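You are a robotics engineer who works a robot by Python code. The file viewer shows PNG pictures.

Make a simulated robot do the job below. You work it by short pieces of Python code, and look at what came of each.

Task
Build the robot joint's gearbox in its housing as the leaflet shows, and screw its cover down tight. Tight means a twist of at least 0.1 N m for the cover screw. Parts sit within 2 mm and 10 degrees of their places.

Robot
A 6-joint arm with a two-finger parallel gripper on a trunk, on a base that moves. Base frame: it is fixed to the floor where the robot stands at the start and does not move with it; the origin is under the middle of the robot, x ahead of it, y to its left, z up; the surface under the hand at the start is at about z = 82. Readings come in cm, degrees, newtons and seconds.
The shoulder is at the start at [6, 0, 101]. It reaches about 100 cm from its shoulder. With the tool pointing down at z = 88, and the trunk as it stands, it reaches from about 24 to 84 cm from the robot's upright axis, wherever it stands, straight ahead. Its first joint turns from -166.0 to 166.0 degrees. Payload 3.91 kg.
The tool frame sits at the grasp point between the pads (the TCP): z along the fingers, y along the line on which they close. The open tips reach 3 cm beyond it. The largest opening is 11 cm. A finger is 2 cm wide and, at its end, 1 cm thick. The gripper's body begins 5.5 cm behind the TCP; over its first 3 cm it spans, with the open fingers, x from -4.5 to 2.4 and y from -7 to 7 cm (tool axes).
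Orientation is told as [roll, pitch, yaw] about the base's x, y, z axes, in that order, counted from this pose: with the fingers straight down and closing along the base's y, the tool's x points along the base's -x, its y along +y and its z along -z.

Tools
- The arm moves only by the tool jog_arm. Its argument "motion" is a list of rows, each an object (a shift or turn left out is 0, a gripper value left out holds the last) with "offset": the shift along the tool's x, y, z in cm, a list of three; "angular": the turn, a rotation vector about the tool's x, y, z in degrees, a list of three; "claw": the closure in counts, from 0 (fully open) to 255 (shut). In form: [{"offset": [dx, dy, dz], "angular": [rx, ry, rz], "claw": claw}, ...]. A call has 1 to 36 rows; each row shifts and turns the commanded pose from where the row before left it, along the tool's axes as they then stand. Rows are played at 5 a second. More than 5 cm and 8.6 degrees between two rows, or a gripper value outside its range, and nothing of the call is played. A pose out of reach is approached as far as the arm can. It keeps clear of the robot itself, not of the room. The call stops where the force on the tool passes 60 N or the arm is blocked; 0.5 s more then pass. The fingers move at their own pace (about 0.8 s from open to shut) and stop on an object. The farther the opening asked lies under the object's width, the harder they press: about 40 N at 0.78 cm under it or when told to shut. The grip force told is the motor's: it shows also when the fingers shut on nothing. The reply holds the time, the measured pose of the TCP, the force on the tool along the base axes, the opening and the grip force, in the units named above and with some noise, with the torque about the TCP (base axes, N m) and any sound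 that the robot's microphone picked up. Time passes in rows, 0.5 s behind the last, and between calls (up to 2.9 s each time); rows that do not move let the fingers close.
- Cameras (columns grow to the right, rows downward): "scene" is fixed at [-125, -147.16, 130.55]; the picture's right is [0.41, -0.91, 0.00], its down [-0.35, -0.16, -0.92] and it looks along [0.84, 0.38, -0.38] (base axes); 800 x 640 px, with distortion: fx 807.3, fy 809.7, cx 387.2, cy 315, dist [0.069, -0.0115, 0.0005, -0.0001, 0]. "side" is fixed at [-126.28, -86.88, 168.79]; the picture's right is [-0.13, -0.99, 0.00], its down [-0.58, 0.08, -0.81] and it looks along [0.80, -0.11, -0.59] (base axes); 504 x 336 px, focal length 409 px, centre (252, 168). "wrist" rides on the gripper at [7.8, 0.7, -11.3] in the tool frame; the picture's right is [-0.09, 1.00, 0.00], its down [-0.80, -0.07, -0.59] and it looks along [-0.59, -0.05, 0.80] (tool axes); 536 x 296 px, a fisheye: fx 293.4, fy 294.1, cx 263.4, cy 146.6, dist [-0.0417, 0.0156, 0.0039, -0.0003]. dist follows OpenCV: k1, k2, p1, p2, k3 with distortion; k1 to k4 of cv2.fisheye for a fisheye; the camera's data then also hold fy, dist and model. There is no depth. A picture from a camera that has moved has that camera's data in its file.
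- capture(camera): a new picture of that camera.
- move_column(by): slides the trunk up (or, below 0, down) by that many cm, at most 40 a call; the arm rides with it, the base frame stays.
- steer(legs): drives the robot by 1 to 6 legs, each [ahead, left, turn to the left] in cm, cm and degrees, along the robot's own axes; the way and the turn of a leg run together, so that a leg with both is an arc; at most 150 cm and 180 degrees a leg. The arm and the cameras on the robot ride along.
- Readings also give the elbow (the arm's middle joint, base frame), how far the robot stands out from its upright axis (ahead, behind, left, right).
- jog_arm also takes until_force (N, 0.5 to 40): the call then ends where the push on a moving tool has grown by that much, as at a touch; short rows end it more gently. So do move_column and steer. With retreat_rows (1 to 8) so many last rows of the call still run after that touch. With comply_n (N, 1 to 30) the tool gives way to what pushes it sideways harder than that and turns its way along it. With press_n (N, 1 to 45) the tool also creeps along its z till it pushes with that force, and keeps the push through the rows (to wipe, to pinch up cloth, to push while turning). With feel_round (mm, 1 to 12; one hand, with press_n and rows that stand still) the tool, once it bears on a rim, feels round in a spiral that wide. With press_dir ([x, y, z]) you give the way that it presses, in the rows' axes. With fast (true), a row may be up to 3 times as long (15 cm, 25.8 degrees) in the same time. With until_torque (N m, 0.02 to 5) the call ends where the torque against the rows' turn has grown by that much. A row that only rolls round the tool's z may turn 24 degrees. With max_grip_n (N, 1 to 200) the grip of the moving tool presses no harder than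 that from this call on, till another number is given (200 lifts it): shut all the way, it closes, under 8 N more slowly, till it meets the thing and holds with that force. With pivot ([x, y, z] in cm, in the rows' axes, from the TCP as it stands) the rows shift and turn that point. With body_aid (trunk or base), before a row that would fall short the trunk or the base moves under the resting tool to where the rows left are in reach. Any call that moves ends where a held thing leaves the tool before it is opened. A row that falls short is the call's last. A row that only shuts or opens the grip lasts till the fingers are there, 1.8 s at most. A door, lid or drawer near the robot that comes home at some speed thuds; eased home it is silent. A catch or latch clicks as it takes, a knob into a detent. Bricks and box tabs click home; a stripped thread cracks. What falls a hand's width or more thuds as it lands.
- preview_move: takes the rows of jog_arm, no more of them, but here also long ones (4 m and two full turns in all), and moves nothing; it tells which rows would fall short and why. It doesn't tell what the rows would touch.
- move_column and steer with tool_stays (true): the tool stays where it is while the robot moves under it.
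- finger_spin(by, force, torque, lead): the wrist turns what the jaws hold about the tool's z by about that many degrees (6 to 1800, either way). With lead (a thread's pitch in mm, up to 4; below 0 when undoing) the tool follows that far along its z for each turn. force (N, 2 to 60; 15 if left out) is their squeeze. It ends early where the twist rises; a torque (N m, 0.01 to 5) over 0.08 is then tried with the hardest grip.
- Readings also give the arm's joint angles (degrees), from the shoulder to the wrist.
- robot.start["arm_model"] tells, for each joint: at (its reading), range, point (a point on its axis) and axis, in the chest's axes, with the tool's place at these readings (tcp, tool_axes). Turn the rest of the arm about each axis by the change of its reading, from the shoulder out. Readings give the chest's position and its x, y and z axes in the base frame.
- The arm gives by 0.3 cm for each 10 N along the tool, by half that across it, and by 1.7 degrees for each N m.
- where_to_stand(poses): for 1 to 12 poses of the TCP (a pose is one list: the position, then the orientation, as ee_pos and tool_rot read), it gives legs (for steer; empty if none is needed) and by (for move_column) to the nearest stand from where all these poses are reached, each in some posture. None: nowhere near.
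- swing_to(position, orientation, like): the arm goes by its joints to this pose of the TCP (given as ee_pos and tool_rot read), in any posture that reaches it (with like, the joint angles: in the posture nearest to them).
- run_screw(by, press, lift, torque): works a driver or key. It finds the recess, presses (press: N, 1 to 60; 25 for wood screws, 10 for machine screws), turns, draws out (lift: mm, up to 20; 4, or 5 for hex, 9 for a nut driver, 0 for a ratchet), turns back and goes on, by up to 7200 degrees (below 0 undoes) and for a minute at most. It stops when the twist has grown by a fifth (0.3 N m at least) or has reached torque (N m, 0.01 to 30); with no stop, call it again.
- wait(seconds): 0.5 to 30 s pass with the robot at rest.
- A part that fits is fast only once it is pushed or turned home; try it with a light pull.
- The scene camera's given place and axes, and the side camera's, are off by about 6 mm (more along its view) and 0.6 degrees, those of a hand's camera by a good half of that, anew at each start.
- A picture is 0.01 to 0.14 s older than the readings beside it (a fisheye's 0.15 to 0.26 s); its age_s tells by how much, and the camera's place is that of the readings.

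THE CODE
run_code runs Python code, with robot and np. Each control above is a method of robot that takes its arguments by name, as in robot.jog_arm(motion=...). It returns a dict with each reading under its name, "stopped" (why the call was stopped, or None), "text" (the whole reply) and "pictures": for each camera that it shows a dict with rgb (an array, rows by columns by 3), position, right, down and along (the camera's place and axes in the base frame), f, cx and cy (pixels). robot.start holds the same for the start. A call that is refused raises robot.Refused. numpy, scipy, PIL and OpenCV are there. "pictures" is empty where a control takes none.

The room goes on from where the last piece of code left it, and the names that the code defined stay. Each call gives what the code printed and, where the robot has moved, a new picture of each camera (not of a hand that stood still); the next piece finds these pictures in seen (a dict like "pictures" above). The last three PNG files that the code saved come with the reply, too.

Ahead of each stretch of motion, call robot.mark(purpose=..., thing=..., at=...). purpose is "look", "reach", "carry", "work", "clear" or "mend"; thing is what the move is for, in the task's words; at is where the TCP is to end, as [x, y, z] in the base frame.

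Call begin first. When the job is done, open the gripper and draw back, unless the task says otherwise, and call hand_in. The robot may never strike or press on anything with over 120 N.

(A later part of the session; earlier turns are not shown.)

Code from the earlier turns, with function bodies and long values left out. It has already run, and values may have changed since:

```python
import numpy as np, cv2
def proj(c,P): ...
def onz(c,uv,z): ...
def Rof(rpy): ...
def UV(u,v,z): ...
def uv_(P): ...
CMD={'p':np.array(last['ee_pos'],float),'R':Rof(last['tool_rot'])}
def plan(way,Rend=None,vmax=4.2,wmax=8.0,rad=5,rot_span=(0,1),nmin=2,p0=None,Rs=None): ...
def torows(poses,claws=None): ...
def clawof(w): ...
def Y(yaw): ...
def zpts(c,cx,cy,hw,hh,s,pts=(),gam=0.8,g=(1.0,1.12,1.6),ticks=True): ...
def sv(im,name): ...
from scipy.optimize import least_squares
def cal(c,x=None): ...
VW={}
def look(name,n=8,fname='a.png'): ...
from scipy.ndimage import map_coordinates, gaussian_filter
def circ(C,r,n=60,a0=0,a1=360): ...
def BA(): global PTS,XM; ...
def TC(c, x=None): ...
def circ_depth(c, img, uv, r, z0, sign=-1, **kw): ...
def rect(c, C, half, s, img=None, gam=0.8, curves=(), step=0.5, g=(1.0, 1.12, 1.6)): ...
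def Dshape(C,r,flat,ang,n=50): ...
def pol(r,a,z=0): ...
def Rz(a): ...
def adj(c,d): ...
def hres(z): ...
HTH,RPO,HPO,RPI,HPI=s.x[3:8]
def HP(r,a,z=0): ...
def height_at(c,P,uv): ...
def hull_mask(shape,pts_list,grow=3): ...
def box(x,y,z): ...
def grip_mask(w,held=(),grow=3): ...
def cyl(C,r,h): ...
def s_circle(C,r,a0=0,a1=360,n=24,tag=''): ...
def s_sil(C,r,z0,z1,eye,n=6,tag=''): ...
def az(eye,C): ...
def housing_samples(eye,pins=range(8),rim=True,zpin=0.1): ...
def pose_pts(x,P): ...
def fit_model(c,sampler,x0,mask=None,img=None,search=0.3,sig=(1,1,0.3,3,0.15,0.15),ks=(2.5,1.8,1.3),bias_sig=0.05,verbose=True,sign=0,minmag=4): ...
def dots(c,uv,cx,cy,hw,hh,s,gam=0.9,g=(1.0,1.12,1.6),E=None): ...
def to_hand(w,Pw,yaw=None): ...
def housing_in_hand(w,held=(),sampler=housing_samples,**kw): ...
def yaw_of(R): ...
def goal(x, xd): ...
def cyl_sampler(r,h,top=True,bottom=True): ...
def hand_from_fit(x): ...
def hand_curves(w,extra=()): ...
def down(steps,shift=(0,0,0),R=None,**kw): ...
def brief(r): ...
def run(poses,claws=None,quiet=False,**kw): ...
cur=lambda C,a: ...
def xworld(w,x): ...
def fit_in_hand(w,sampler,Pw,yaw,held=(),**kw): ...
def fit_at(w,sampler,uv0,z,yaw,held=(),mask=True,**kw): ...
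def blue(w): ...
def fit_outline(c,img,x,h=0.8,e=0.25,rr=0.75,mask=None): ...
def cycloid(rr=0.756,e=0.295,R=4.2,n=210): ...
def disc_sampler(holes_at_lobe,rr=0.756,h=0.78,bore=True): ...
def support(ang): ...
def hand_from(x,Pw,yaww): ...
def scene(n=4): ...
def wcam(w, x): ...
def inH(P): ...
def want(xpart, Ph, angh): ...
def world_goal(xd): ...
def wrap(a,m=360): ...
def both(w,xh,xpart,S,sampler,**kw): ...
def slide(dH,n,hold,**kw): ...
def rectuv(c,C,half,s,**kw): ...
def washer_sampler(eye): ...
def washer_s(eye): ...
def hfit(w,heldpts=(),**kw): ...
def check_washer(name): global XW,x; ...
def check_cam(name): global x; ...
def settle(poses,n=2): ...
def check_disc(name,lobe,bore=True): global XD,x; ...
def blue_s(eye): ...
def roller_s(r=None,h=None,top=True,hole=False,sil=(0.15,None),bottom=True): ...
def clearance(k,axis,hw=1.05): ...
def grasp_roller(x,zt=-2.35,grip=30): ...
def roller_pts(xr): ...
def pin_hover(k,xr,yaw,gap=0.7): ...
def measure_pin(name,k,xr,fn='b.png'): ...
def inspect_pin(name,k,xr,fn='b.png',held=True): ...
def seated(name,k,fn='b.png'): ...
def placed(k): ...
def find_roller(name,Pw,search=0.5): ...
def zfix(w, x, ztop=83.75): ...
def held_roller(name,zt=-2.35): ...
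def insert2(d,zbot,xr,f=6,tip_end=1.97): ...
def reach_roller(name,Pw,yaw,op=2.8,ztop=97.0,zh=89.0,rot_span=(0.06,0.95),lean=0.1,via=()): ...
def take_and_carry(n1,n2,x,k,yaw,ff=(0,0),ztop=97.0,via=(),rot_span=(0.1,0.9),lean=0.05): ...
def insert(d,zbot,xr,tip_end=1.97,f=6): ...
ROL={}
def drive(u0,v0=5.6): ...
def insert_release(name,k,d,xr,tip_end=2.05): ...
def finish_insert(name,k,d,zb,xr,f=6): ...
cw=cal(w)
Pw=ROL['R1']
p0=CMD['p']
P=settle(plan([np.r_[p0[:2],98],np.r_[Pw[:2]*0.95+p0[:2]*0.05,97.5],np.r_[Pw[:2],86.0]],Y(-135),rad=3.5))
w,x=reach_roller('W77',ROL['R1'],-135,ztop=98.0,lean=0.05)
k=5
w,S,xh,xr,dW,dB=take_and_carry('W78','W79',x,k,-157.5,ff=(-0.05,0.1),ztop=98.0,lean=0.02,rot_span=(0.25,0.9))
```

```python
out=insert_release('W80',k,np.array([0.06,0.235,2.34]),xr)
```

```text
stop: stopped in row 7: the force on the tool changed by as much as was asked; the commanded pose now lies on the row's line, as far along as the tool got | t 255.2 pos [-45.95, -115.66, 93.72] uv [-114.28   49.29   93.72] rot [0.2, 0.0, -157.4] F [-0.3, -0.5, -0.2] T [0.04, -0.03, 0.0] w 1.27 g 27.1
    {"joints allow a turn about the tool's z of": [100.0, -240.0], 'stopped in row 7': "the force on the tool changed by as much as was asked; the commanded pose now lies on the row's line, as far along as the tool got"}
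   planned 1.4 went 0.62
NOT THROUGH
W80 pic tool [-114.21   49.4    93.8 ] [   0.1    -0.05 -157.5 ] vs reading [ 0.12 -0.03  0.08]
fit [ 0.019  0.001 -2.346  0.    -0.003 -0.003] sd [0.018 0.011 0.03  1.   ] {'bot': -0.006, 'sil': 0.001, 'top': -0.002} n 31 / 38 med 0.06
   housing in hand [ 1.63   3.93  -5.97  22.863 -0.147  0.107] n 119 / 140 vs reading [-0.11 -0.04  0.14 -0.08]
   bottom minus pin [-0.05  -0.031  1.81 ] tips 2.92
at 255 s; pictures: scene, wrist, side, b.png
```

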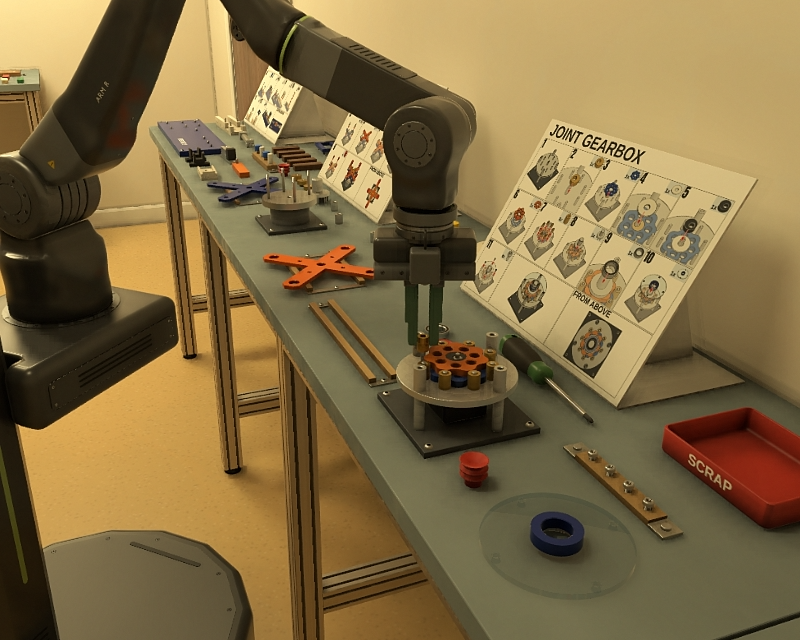

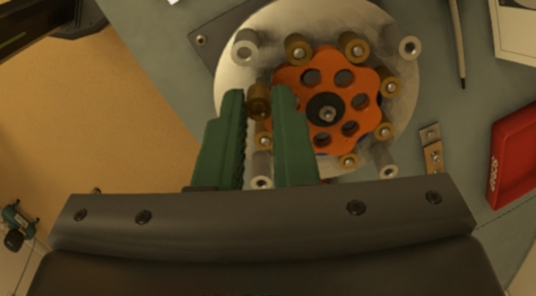

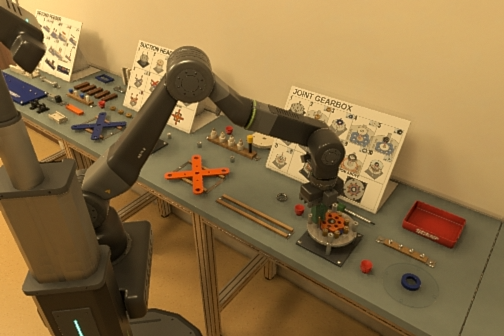

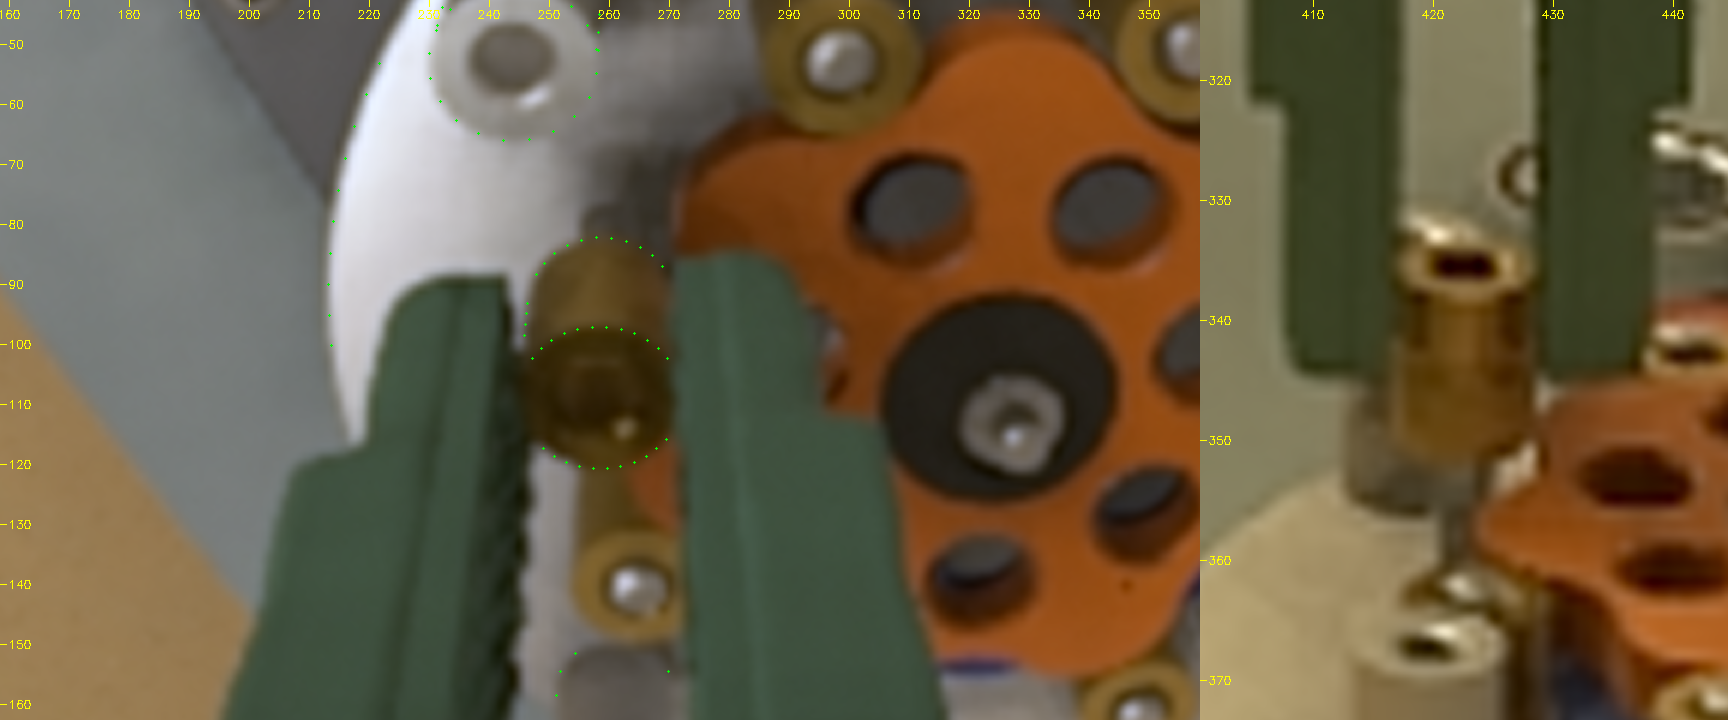

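```python
out=finish_insert('W81',k,[-0.06,-0.03],1.82,xr)
```

```text
stop: None | t 256.7 pos [-46.05, -115.7, 92.79] uv [-114.37   49.25   92.79] rot [0.4, -0.2, -157.4] F [-3.0, -3.4, 2.2] T [-0.12, 0.1, 0.0] w 1.27 g 27.6
    {"joints allow a turn about the tool's z of": [100.0, -240.0]}
   err vs cmd [-0.08  0.02 -0.05] rot [ 0.4 -0.2 -0. ]
   planned 0.88 went 0.93
NOT THROUGH
W81 pic tool [-114.25   49.42   92.96] [   0.23   -0.21 -157.4 ] vs reading [ 0.21 -0.03  0.17]
fit [ 0.018 -0.002 -2.346  0.     0.003 -0.001] sd [0.018 0.011 0.03  1.   ] {'bot': -0.003, 'sil': 0.001, 'top': -0.006} n 33 / 39 med 0.07
   housing in hand [ 1.588  3.897 -5.293 22.918 -0.266  0.386] n 112 / 126 vs reading [-0.12 -0.03 -0.01  0.08]
   bottom minus pin [-0.018 -0.015  1.119] tips 2.22
at 257 s; pictures: scene, wrist, side, b.png
```

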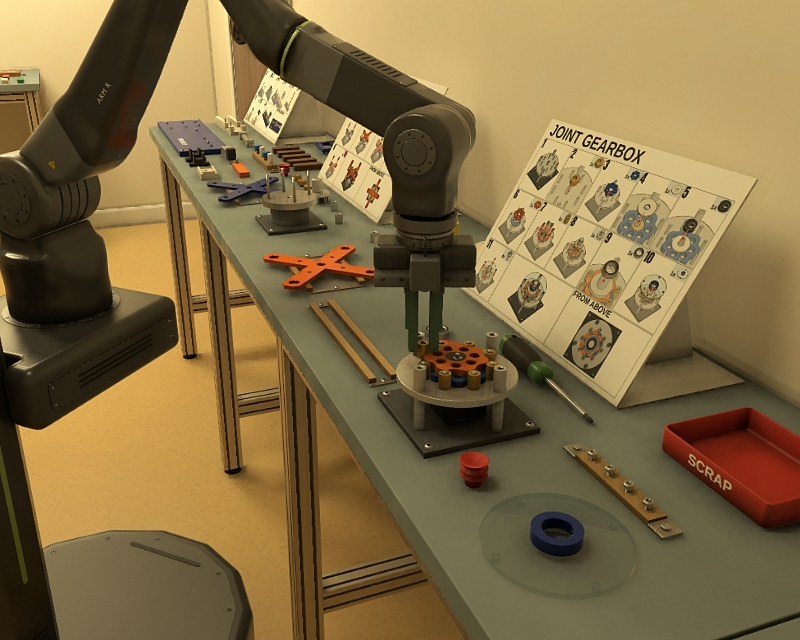

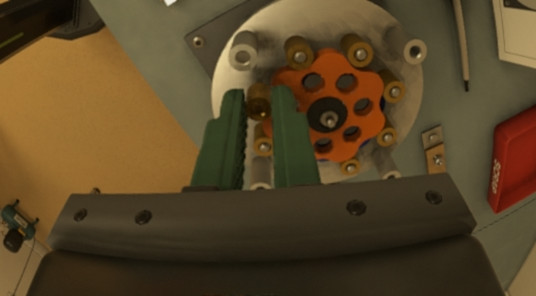

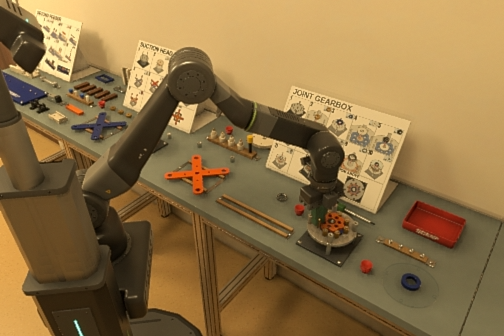

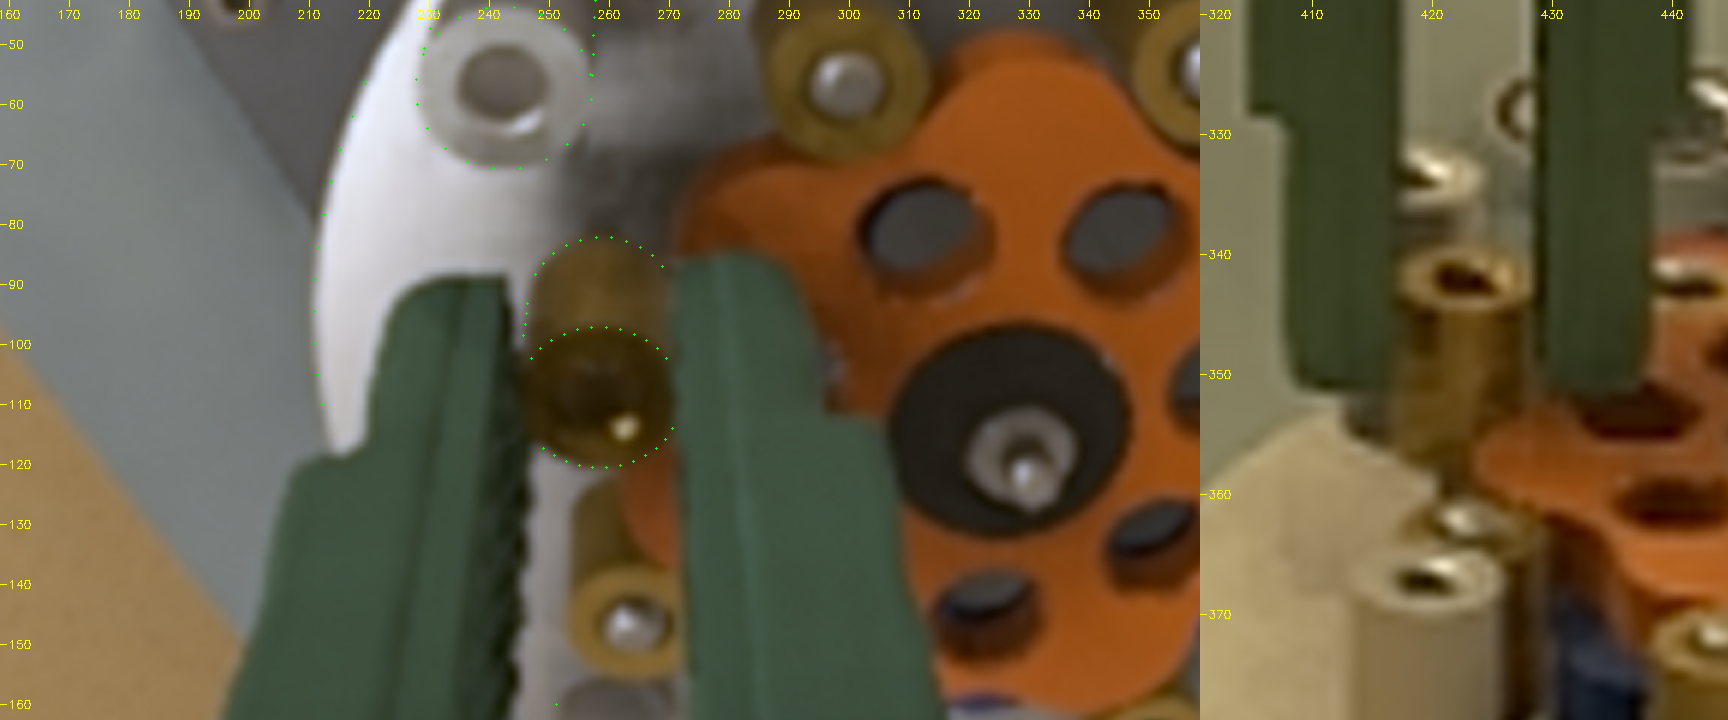

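```python
robot.mark(purpose='clear',thing='roller',at=[float(a) for a in CMD['p']])
pp=CMD['p']+Rz(HTH)@np.array([0.06,0,0])
run([(pp,CMD['R'])]*2,[clawof(2.3)]*2); out=seated('W82',k)
w=VW['W78']; sv(np.hstack([zpts(VW['W77'],505,90,35,45,8),zpts(VW['W78'],510,110,30,45,8),zpts(VW['W64'],465,110,50,45,8)]),'a.png')
```

```text
stop: None | t 257.7 pos [-45.84, -115.81, 92.72] uv [-114.3    49.48   92.72] rot [0.1, 0.3, -157.4] F [0.1, 0.2, 0.6] T [0.01, -0.01, -0.03] w 2.29 g 0.1
    {"joints allow a turn about the tool's z of": [100.0, -240.0]}
   err vs cmd [ 0.17 -0.04 -0.12] rot [ 0.1  0.3 -0. ]
W82 pic tool [-114.3    49.49   92.74] [   0.16    0.28 -157.43] vs reading [ 0.01 -0.01  0.02]
   housing in hand [ 1.681  3.831 -5.014 22.889 -0.212 -0.206] n 105 / 119 vs reading [-0.04 -0.02  0.04  0.02]
at 258 s; pictures: scene, wrist, side, b.png, a.png
```

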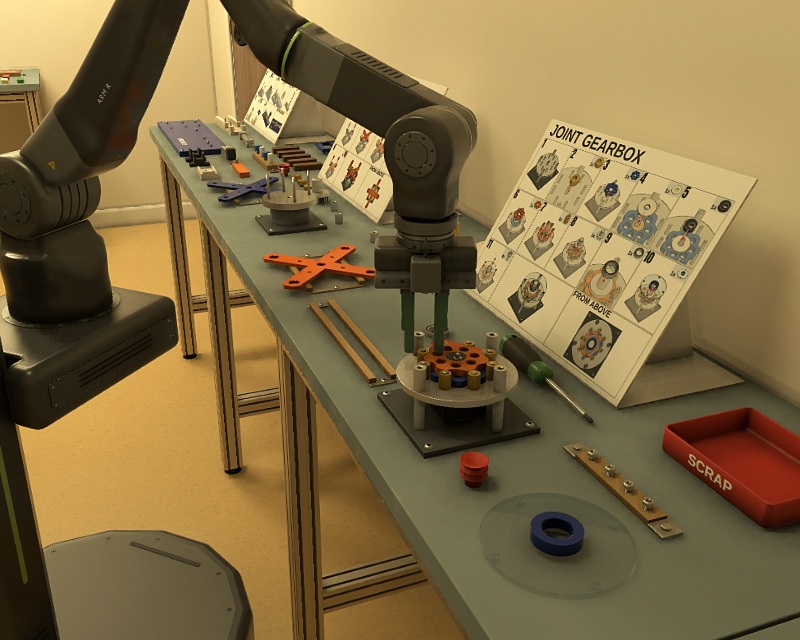

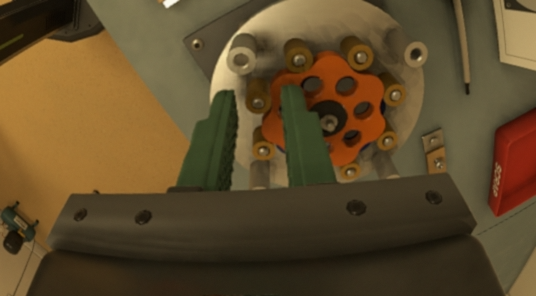

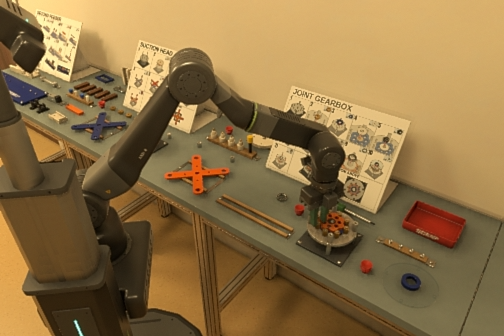

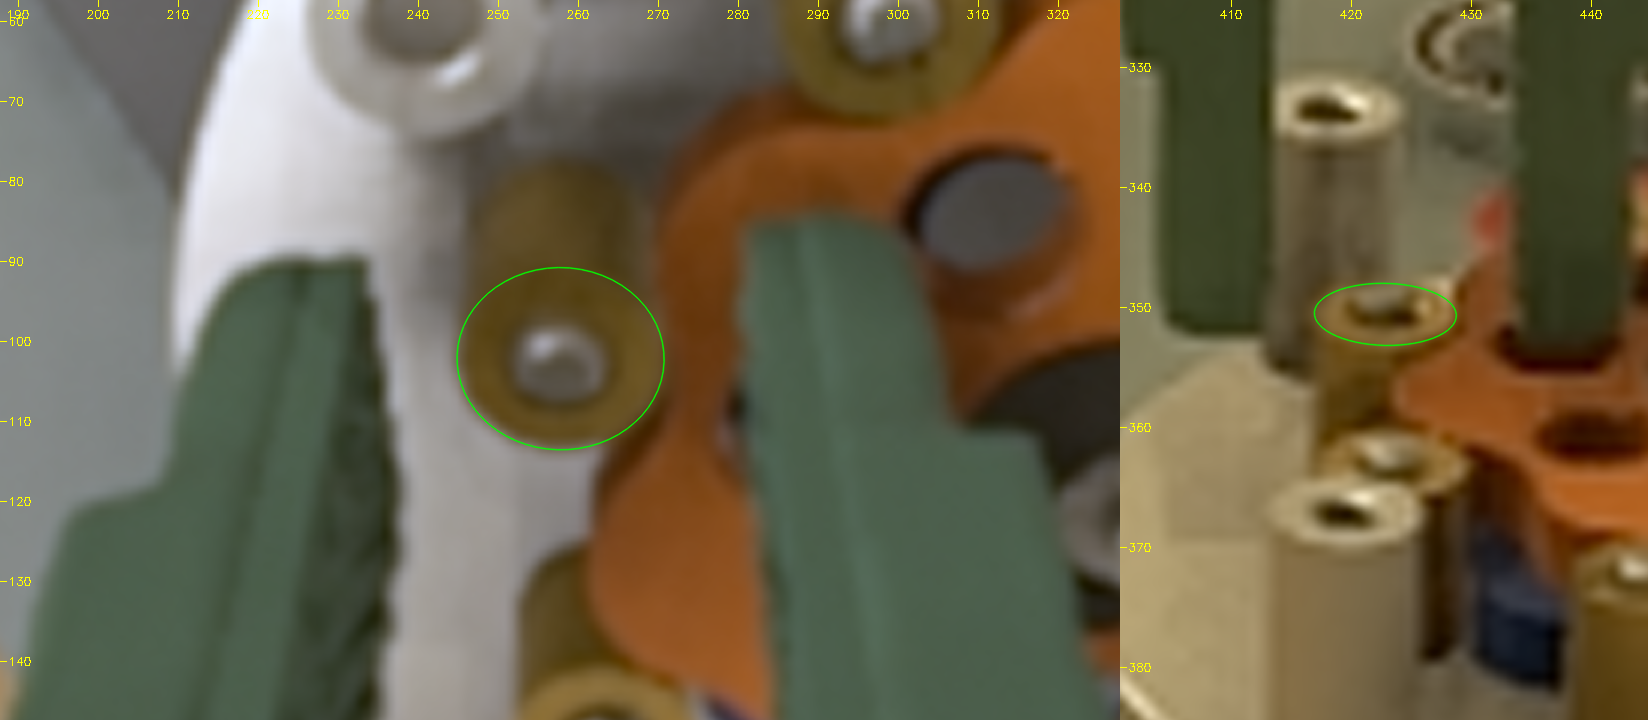

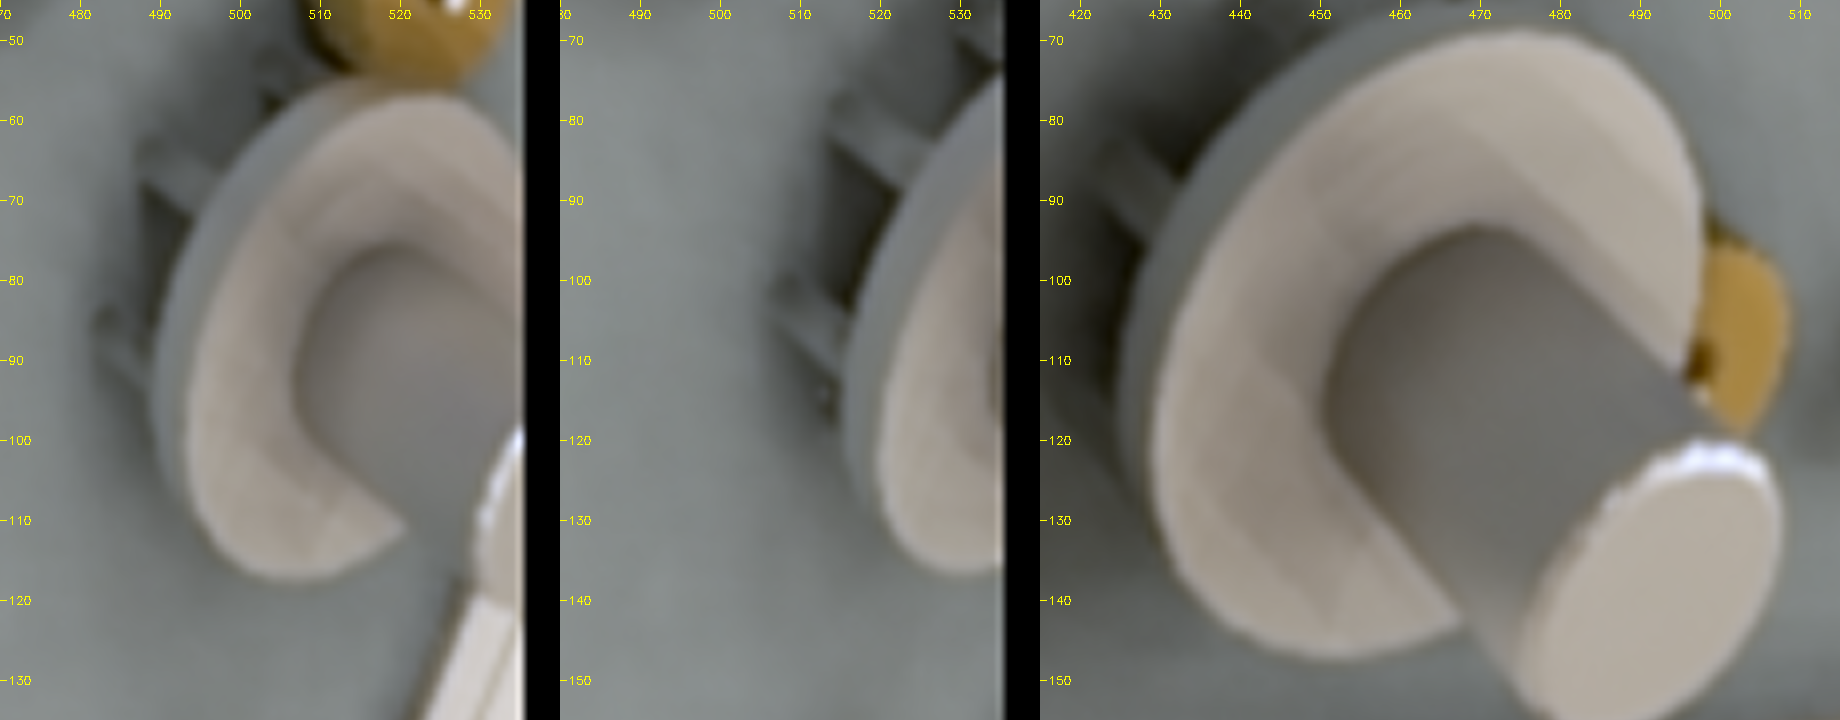

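```python
placed(5)
HB=dict(rs=1.0,rf=2.6,hs=2.5,hf=0.5,hp=1.8,rp=0.25)
def hub_curves(C,ang=None,H=HB):
    L=[circ(C,H['rs']),circ(C-[0,0,H['hs']],H['rs']),circ(C-[0,0,H['hs']],H['rf']),circ(C-[0,0,H['hs']+H['hf']],H['rf'])]
    if ang is not None:
        for j in range(7):
            q=C+pol(2.2,ang+j*360/7,-H['hs']-H['hf']-H['hp']); L+=[circ(q,H['rp'],16),np.array([q,q+[0,0,H['hp']]])]
    return L
C=UV(-21.0,64.0,86.75)
ims=[]
for n,(cx,cy) in dict(W63=(447,95),W64=(465,115),W77=(500,90)).items():
    w=VW[n]; cw=cal(w); ims.append(zpts(w,cx,cy,50,55,6,[proj(cw,c) for c in hub_curves(C)]))
sv(np.hstack(ims),'a.png')
S=scene(12); w=VW['W10']
sv(np.hstack([zpts(S,320,191,18,20,20,[proj(S,c) for c in hub_curves(C)],g=(1,1,1)),zpts(S,320,191,18,20,20,[],g=(1,1,1))]),'b.png')
```

```text
at 258 s; pictures: a.png, b.png
```

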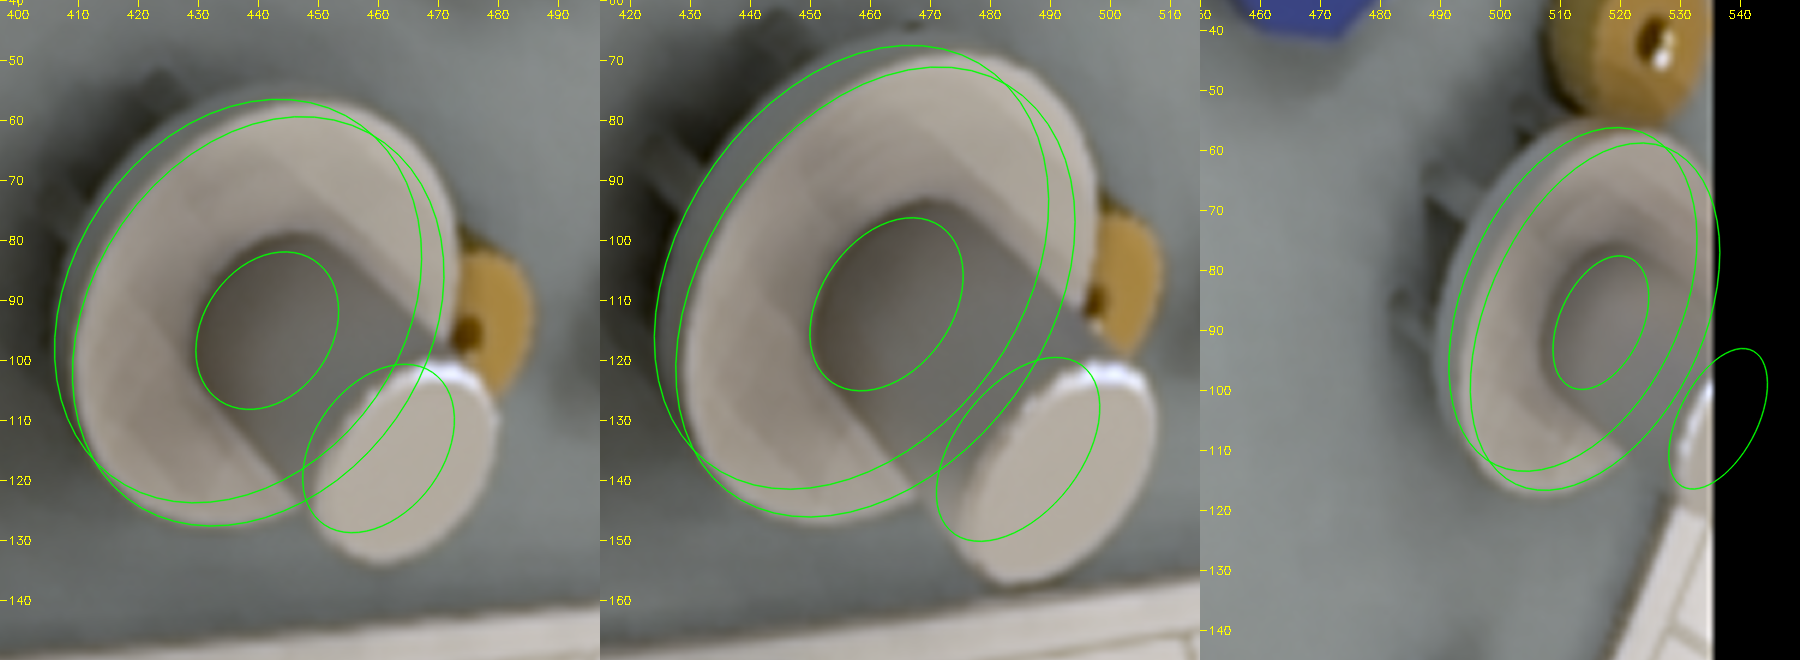

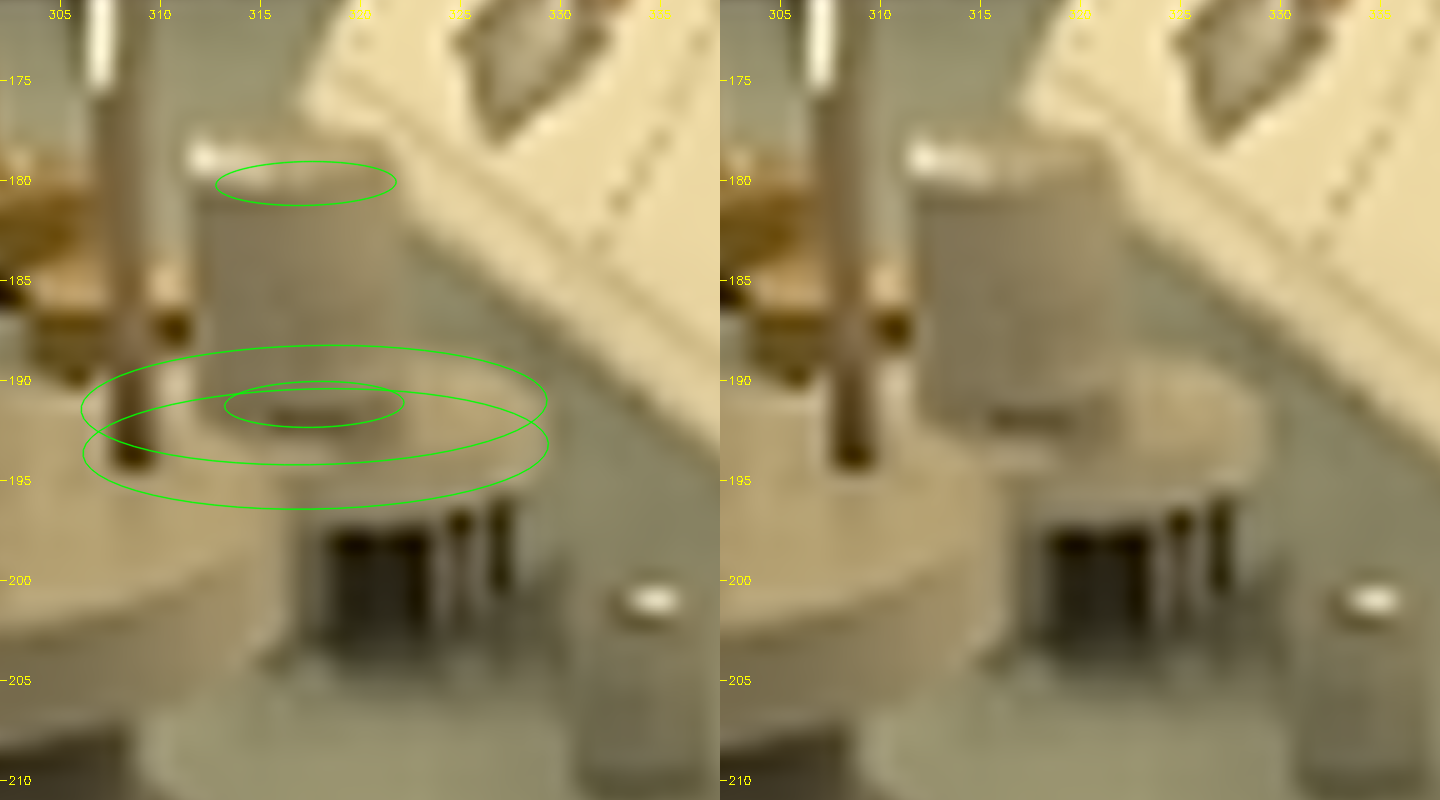

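```python
def edges_along(c,P,N,k=2.5,minmag=3):
    uv=proj(c,P); n=proj(c,P+0.01*N)-uv
    t=np.gradient(uv,axis=0); t/=np.linalg.norm(t,axis=1,keepdims=True); m=np.stack([t[:,1],-t[:,0]],1); m*=np.sign((m*n).sum(1))[:,None]
    s=np.arange(-k-0.5,k+0.51,0.125); Q=uv[:,None]+s[None,:,None]*m[:,None]; im=c['f32']
    prof=np.stack([map_coordinates(im[...,ch],[Q[...,1],Q[...,0]],order=3,mode='nearest') for ch in range(3)],-1)
    g=np.linalg.norm(prof[:,8:]-prof[:,:-8],axis=2)/np.sqrt(3); ss=s[4:-4]; i=g.argmax(1)
    ok=(i>0)&(i<len(ss)-1)&(g.max(1)>minmag)&(uv[:,0]>3)&(uv[:,0]<im.shape[1]-4)&(uv[:,1]>3)
    return uv+ss[i][:,None]*m,m,ok
def arcs(th,eye):
    x,y,zt,zf,zb,rs,rf=th[:7]; a=az(eye,(x,y)); L=[]
    for z,r,a0,a1,n in [(zt,rs,a-180,a+175,40),(zf,rs,a-75,a+75,16),(zf,rf,a-135,a+135,50),(zb,rf,a-55,a+55,16)]:
        P=circ([x,y,z],r,n,a0,a1); L.append((P,(P-[x,y,z])/r))
    return L
C=UV(-20.8,63.95,87.0); th=np.r_[C[:2],87.0,84.25,83.75,1.15,2.68]
names=['W63','W64','W77','W10']; cams=[dict(cal(VW[n]),f32=VW[n]['f32']) for n in names]; off=np.zeros((len(names),3))
for kk in (4,3,2,1.5):
    obs=[[edges_along(c,P+o,N,kk) for P,N in arcs(th,np.array(c['position']))] for c,o in zip(cams,off)]
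    def f(z):
        r=[]
        for c,o,ob in zip(cams,z[7:].reshape(-1,3),obs):
            for (P,N),(E,m,ok) in zip(arcs(z,np.array(c['position'])),ob): r.append((((proj(c,P+o)-E)*m).sum(1))[ok]/0.3)
        return np.concatenate(r+[z[7:]/0.12])
    r_=least_squares(f,np.r_[th,off.ravel()],loss='cauchy'); th=r_.x[:7]; off=r_.x[7:].reshape(-1,3)
print(uv_(th[:3]),th[2:].round(2),off.round(2),np.median(abs(r_.fun)))
HB=dict(rs=th[5],rf=th[6],hs=th[2]-th[3],hf=th[3]-th[4],hp=th[4]-81.95,rp=0.25); print(HB)
C=th[:3].copy(); ims=[]
for (n,(cx,cy)),c,o in zip(dict(W63=(447,95),W64=(465,115),W77=(500,90)).items(),cams,off):
    ims.append(zpts(VW[n],cx,cy,50,55,6,[proj(c,q) for q in hub_curves(C+o,H=HB)]))
sv(np.hstack(ims),'a.png')
for n,c,o,pxs in [('W77',cams[2],off[2],[(490,65.5),(483.6,86.3)]),('W63',cams[0],off[0],[(424.5,54.5),(406.8,74.5)]),('W64',cams[1],off[1],[(425,86.5)])]:
    for px in pxs:
        q=onz(c,px,81.95+o[2])-(C+o); print(n,'pin r',np.hypot(*q[:2]).round(2),'ang',np.degrees(np.arctan2(q[1],q[0])).round(1),(np.degrees(np.arctan2(q[1],q[0]))%(360/7)).round(1))
```

```text
[-20.92  63.92  87.16] [87.16 84.22 83.62  1.18  2.7 ] [[ 0.08  0.02 -0.03]
 [ 0.05  0.04  0.11]
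 [-0.05 -0.01  0.01]
 [-0.08 -0.05 -0.05]] 0.4070539543764126
{'rs': 1.1838361998435023, 'rf': 2.7018153666738987, 'hs': 2.9391296955773356, 'hf': 0.6025031892271926, 'hp': 1.6683066841751781, 'rp': 0.25}
W77 pin r 1.8 ang 106.0 3.2
W77 pin r 2.03 ang 165.6 11.3
W63 pin r 2.08 ang 154.5 0.2
W63 pin r 1.98 ang -146.5 7.8
W64 pin r 2.01 ang -147.3 7.0
at 258 s; pictures: a.png
```

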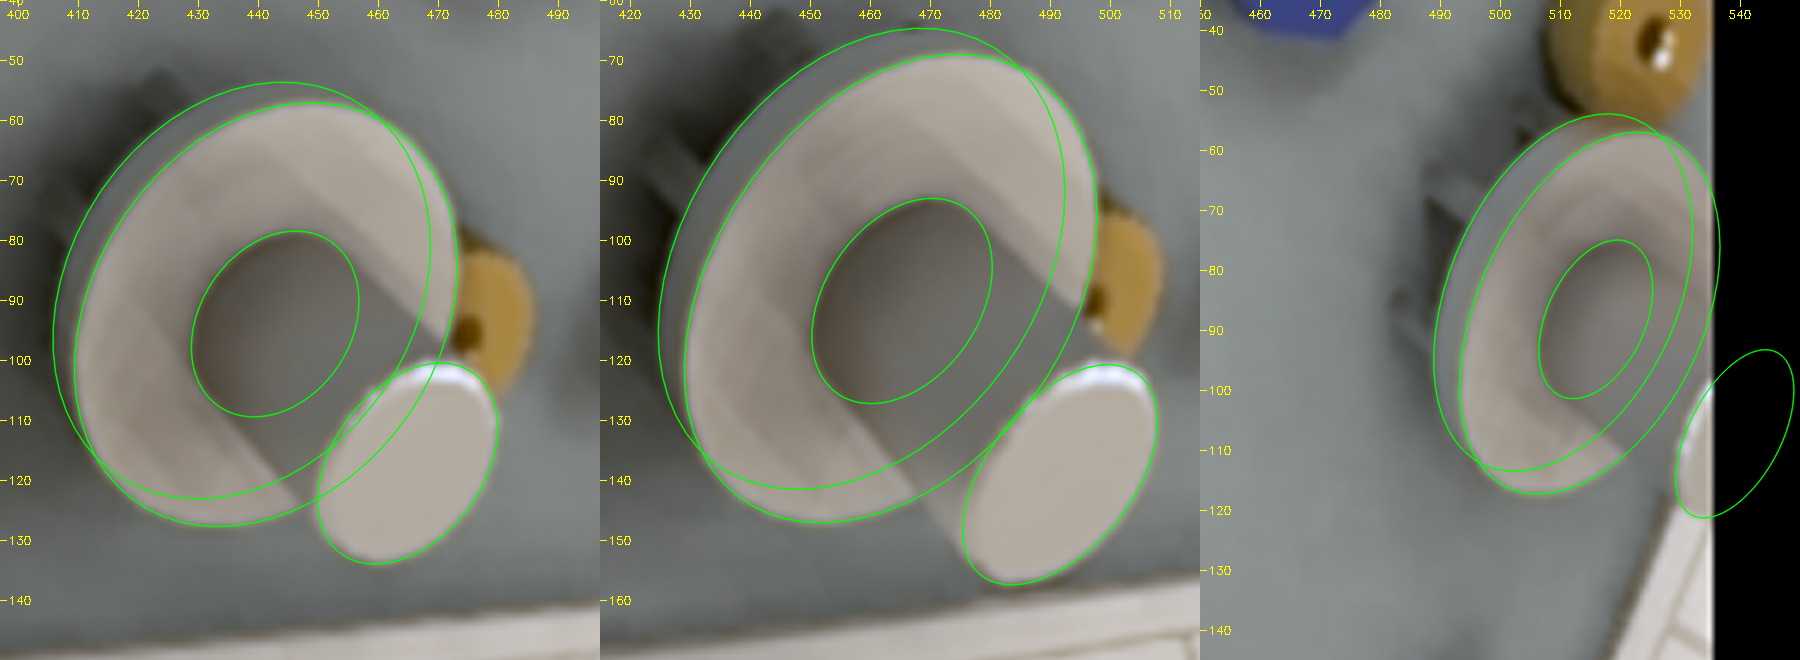

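```python
HUB=th[:3].copy(); HB['rs']=1.19
def hub_s(top=True,base=True,flange=True,lower=True,sil=False):
    def f(eye):
        a=az(eye,(0,0)); H=HB; S_=[]
        if top: S_+=s_circle([0,0,0],H['rs'],a-70+180,a+70+180,16,'top')
        if base: S_+=s_circle([0,0,-H['hs']],H['rs'],a-70,a+70,16,'base')
        if flange: S_+=s_circle([0,0,-H['hs']],H['rf'],a-140,a+140,60,'fl')
        if lower: S_+=s_circle([0,0,-H['hs']-H['hf']],H['rf'],a-50,a+50,16,'low')
        if sil: S_+=s_sil(np.zeros(3),H['rs'],-H['hs']+0.3,-0.3,eye,8,'sil')
        return S_
    return f
CMD['R']=Rof([0.12,0.1,-157.4]); p0=CMD['p']
robot.mark(purpose='reach',thing='output hub',at=[float(HUB[0]),float(HUB[1]),87.65])
P=settle(plan([np.r_[p0[:2],98.5],np.r_[HUB[:2]*0.96+p0[:2]*0.04,98.2],np.r_[HUB[:2],91.3]],Y(-45),rad=3.5,rot_span=(0.06,0.9),wmax=8.4))
print(len(P))
run(P,[None,None]+[clawof(4.0)]*(len(P)-2))
w=look('W83',8,None)
x,uv,E=fit_in_hand(w,hub_s(),HUB,0,search=0.5,sig=(1,1,0.1,1,.1,.1))
c=proj(TC(w),[0,0,-6]); sv(dots(w,uv,c[0],c[1],110,70,6,E=E),'b.png')
```

```text
30
stop: None | t 264.4 pos [30.5, -60.13, 91.23] uv [-20.95  64.09  91.23] rot [0.0, 0.1, -45.3] F [-0.4, 0.1, 0.8] T [-0.02, 0.0, -0.02] w 3.99 g 0.0
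    {'mean force': [0.22, -0.06, 0.12], "joints allow a turn about the tool's z of": [120.0, -210.0]}
   err vs cmd [ 0.1  -0.14 -0.07] rot [ 0.   0.1 -0.3]
W83 pic tool [-20.83  64.1   91.29] [  0.07   0.21 -45.32] vs reading [0.1  0.07 0.06]
fit [-0.198 -0.194 -4.164 45.325 -0.114 -0.204] sd [0.042 0.011 0.103 1.   ] {'base': 0.007, 'fl': 0.007, 'low': -0.118, 'top': -0.006} n 98 / 104 med 0.09
   -> world [-21.02  63.89  87.13] 0.0
at 264 s; pictures: scene, wrist, side, b.png
```

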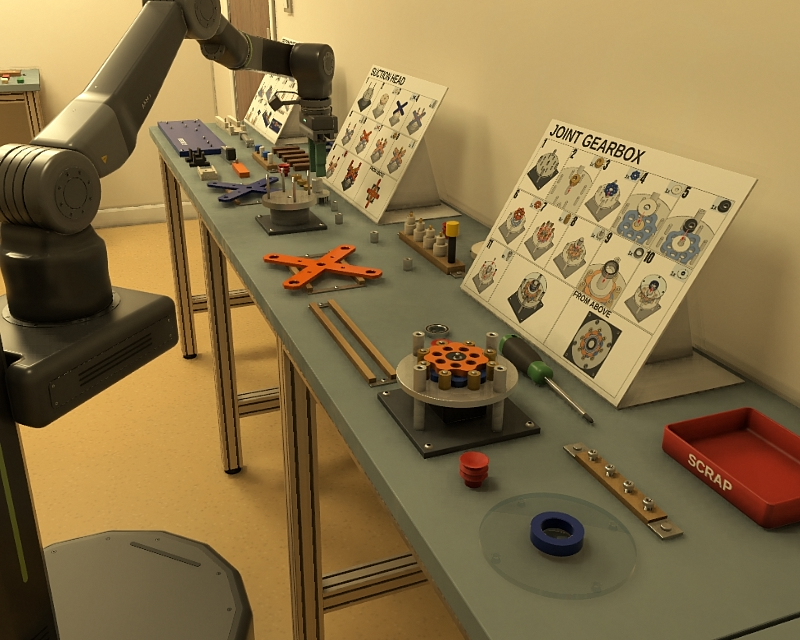

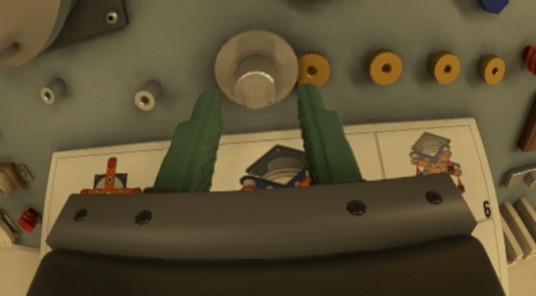

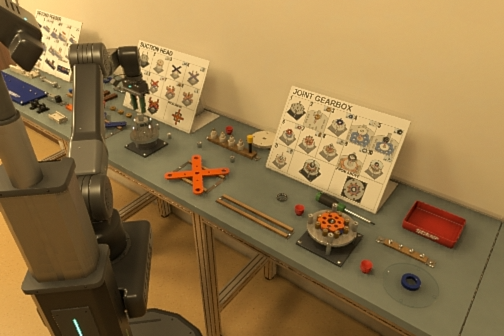

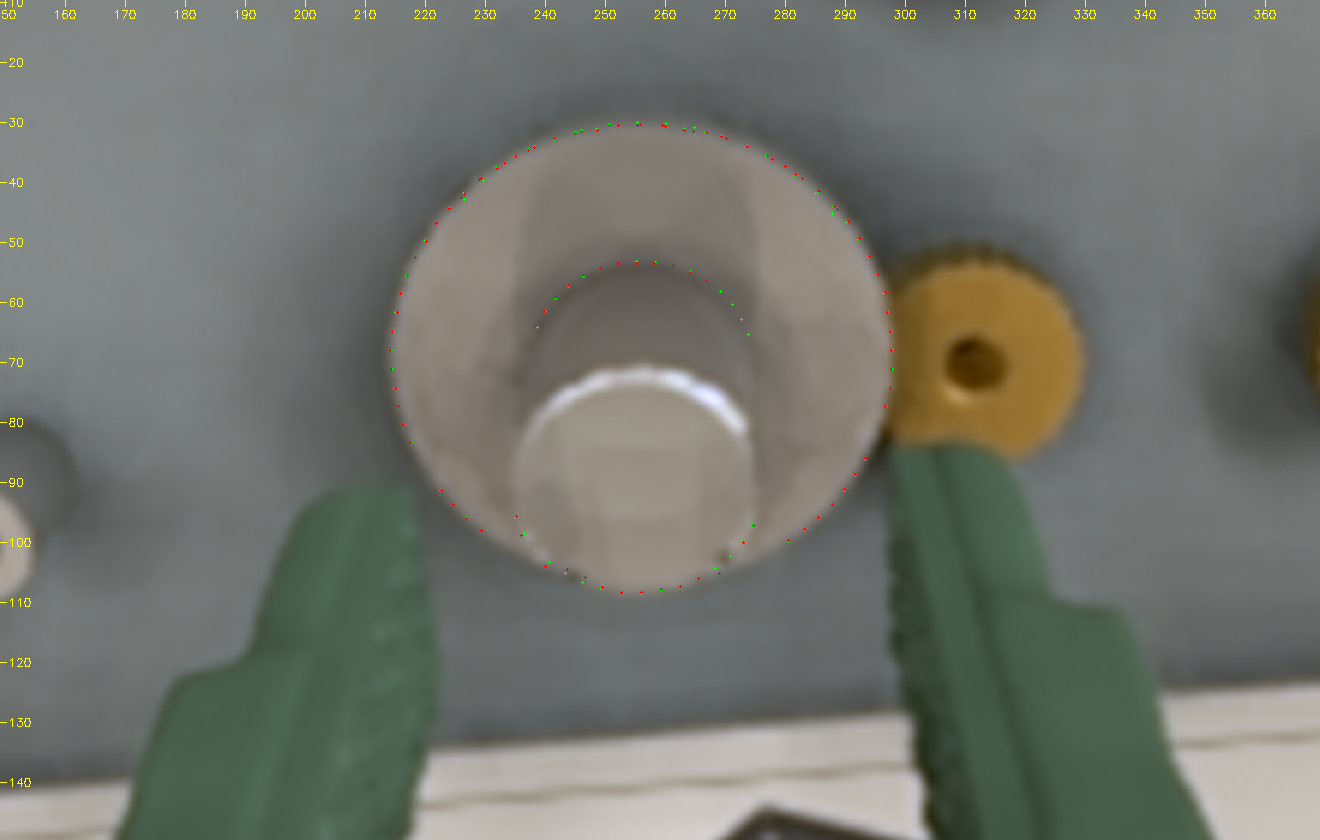

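```python
p,R=goal([x[0],x[1],x[2],0],[0,0,-0.52,0])
P=plan([np.r_[p[:2],p[2]+2.2],p],R,vmax=1.8,rad=1); P=P+[P[-1]]*2
run(P,[None]*(len(P)-2)+[255,255],max_grip_n=35)
w=look('W84',8,None)
xhub,uv,E=fit_model(TC(w),hub_s(lower=False),np.array([0,0,-0.52,0]),grip_mask(w,grow=1),search=0.2,sig=(1,1,0.05,1,.1,.1),bias_sig=0.02)
c=proj(TC(w),[0,0,-2.5]); sv(dots(w,uv,c[0],c[1],110,70,6,E=E),'b.png')
# pin angle from the earlier side views
ims=[]
for n,cx,cy in [('W77',497,78),('W78',520,92),('W64',437,85)]:
    ww=VW[n]; cw=cal(ww); o={'W77':off[2],'W78':off[2],'W64':off[1]}[n]
    L=[]
    for j in range(7):
        q=HUB+o+pol(2.2,6+j*360/7); q[2]=81.95+o[2]; L+=[proj(cw,circ(q,0.25,16)),proj(cw,np.array([q,q+[0,0,1.7]]))]
    ims.append(zpts(ww,cx,cy,22,30,13,L,gam=0.55))
sv(np.hstack(ims),'a.png')
```

```text
stop: None | t 267.1 pos [30.25, -59.97, 87.74] uv [-21.02  63.8   87.74] rot [0.0, 0.3, -45.4] F [0.5, -1.0, -0.6] T [0.01, 0.02, 0.01] w 2.26 g 30.7
    {'mean force': [0.01, -0.41, 0.26], "joints allow a turn about the tool's z of": [120.0, -210.0]}
   err vs cmd [0.12 0.02 0.08] rot [ 0.   0.3 -0.4]
W84 pic tool [-21.15  63.88  87.75] [ -0.09   0.33 -45.34] vs reading [-0.03 -0.16  0.01]
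fit [ 0.016  0.014 -0.519 -0.    -0.005  0.005] sd [0.025 0.008 0.043 1.   ] {'base': 0.002, 'fl': -0.0, 'top': 0.003} n 47 / 65 med 0.08
at 267 s; pictures: scene, wrist, side, b.png, a.png
```

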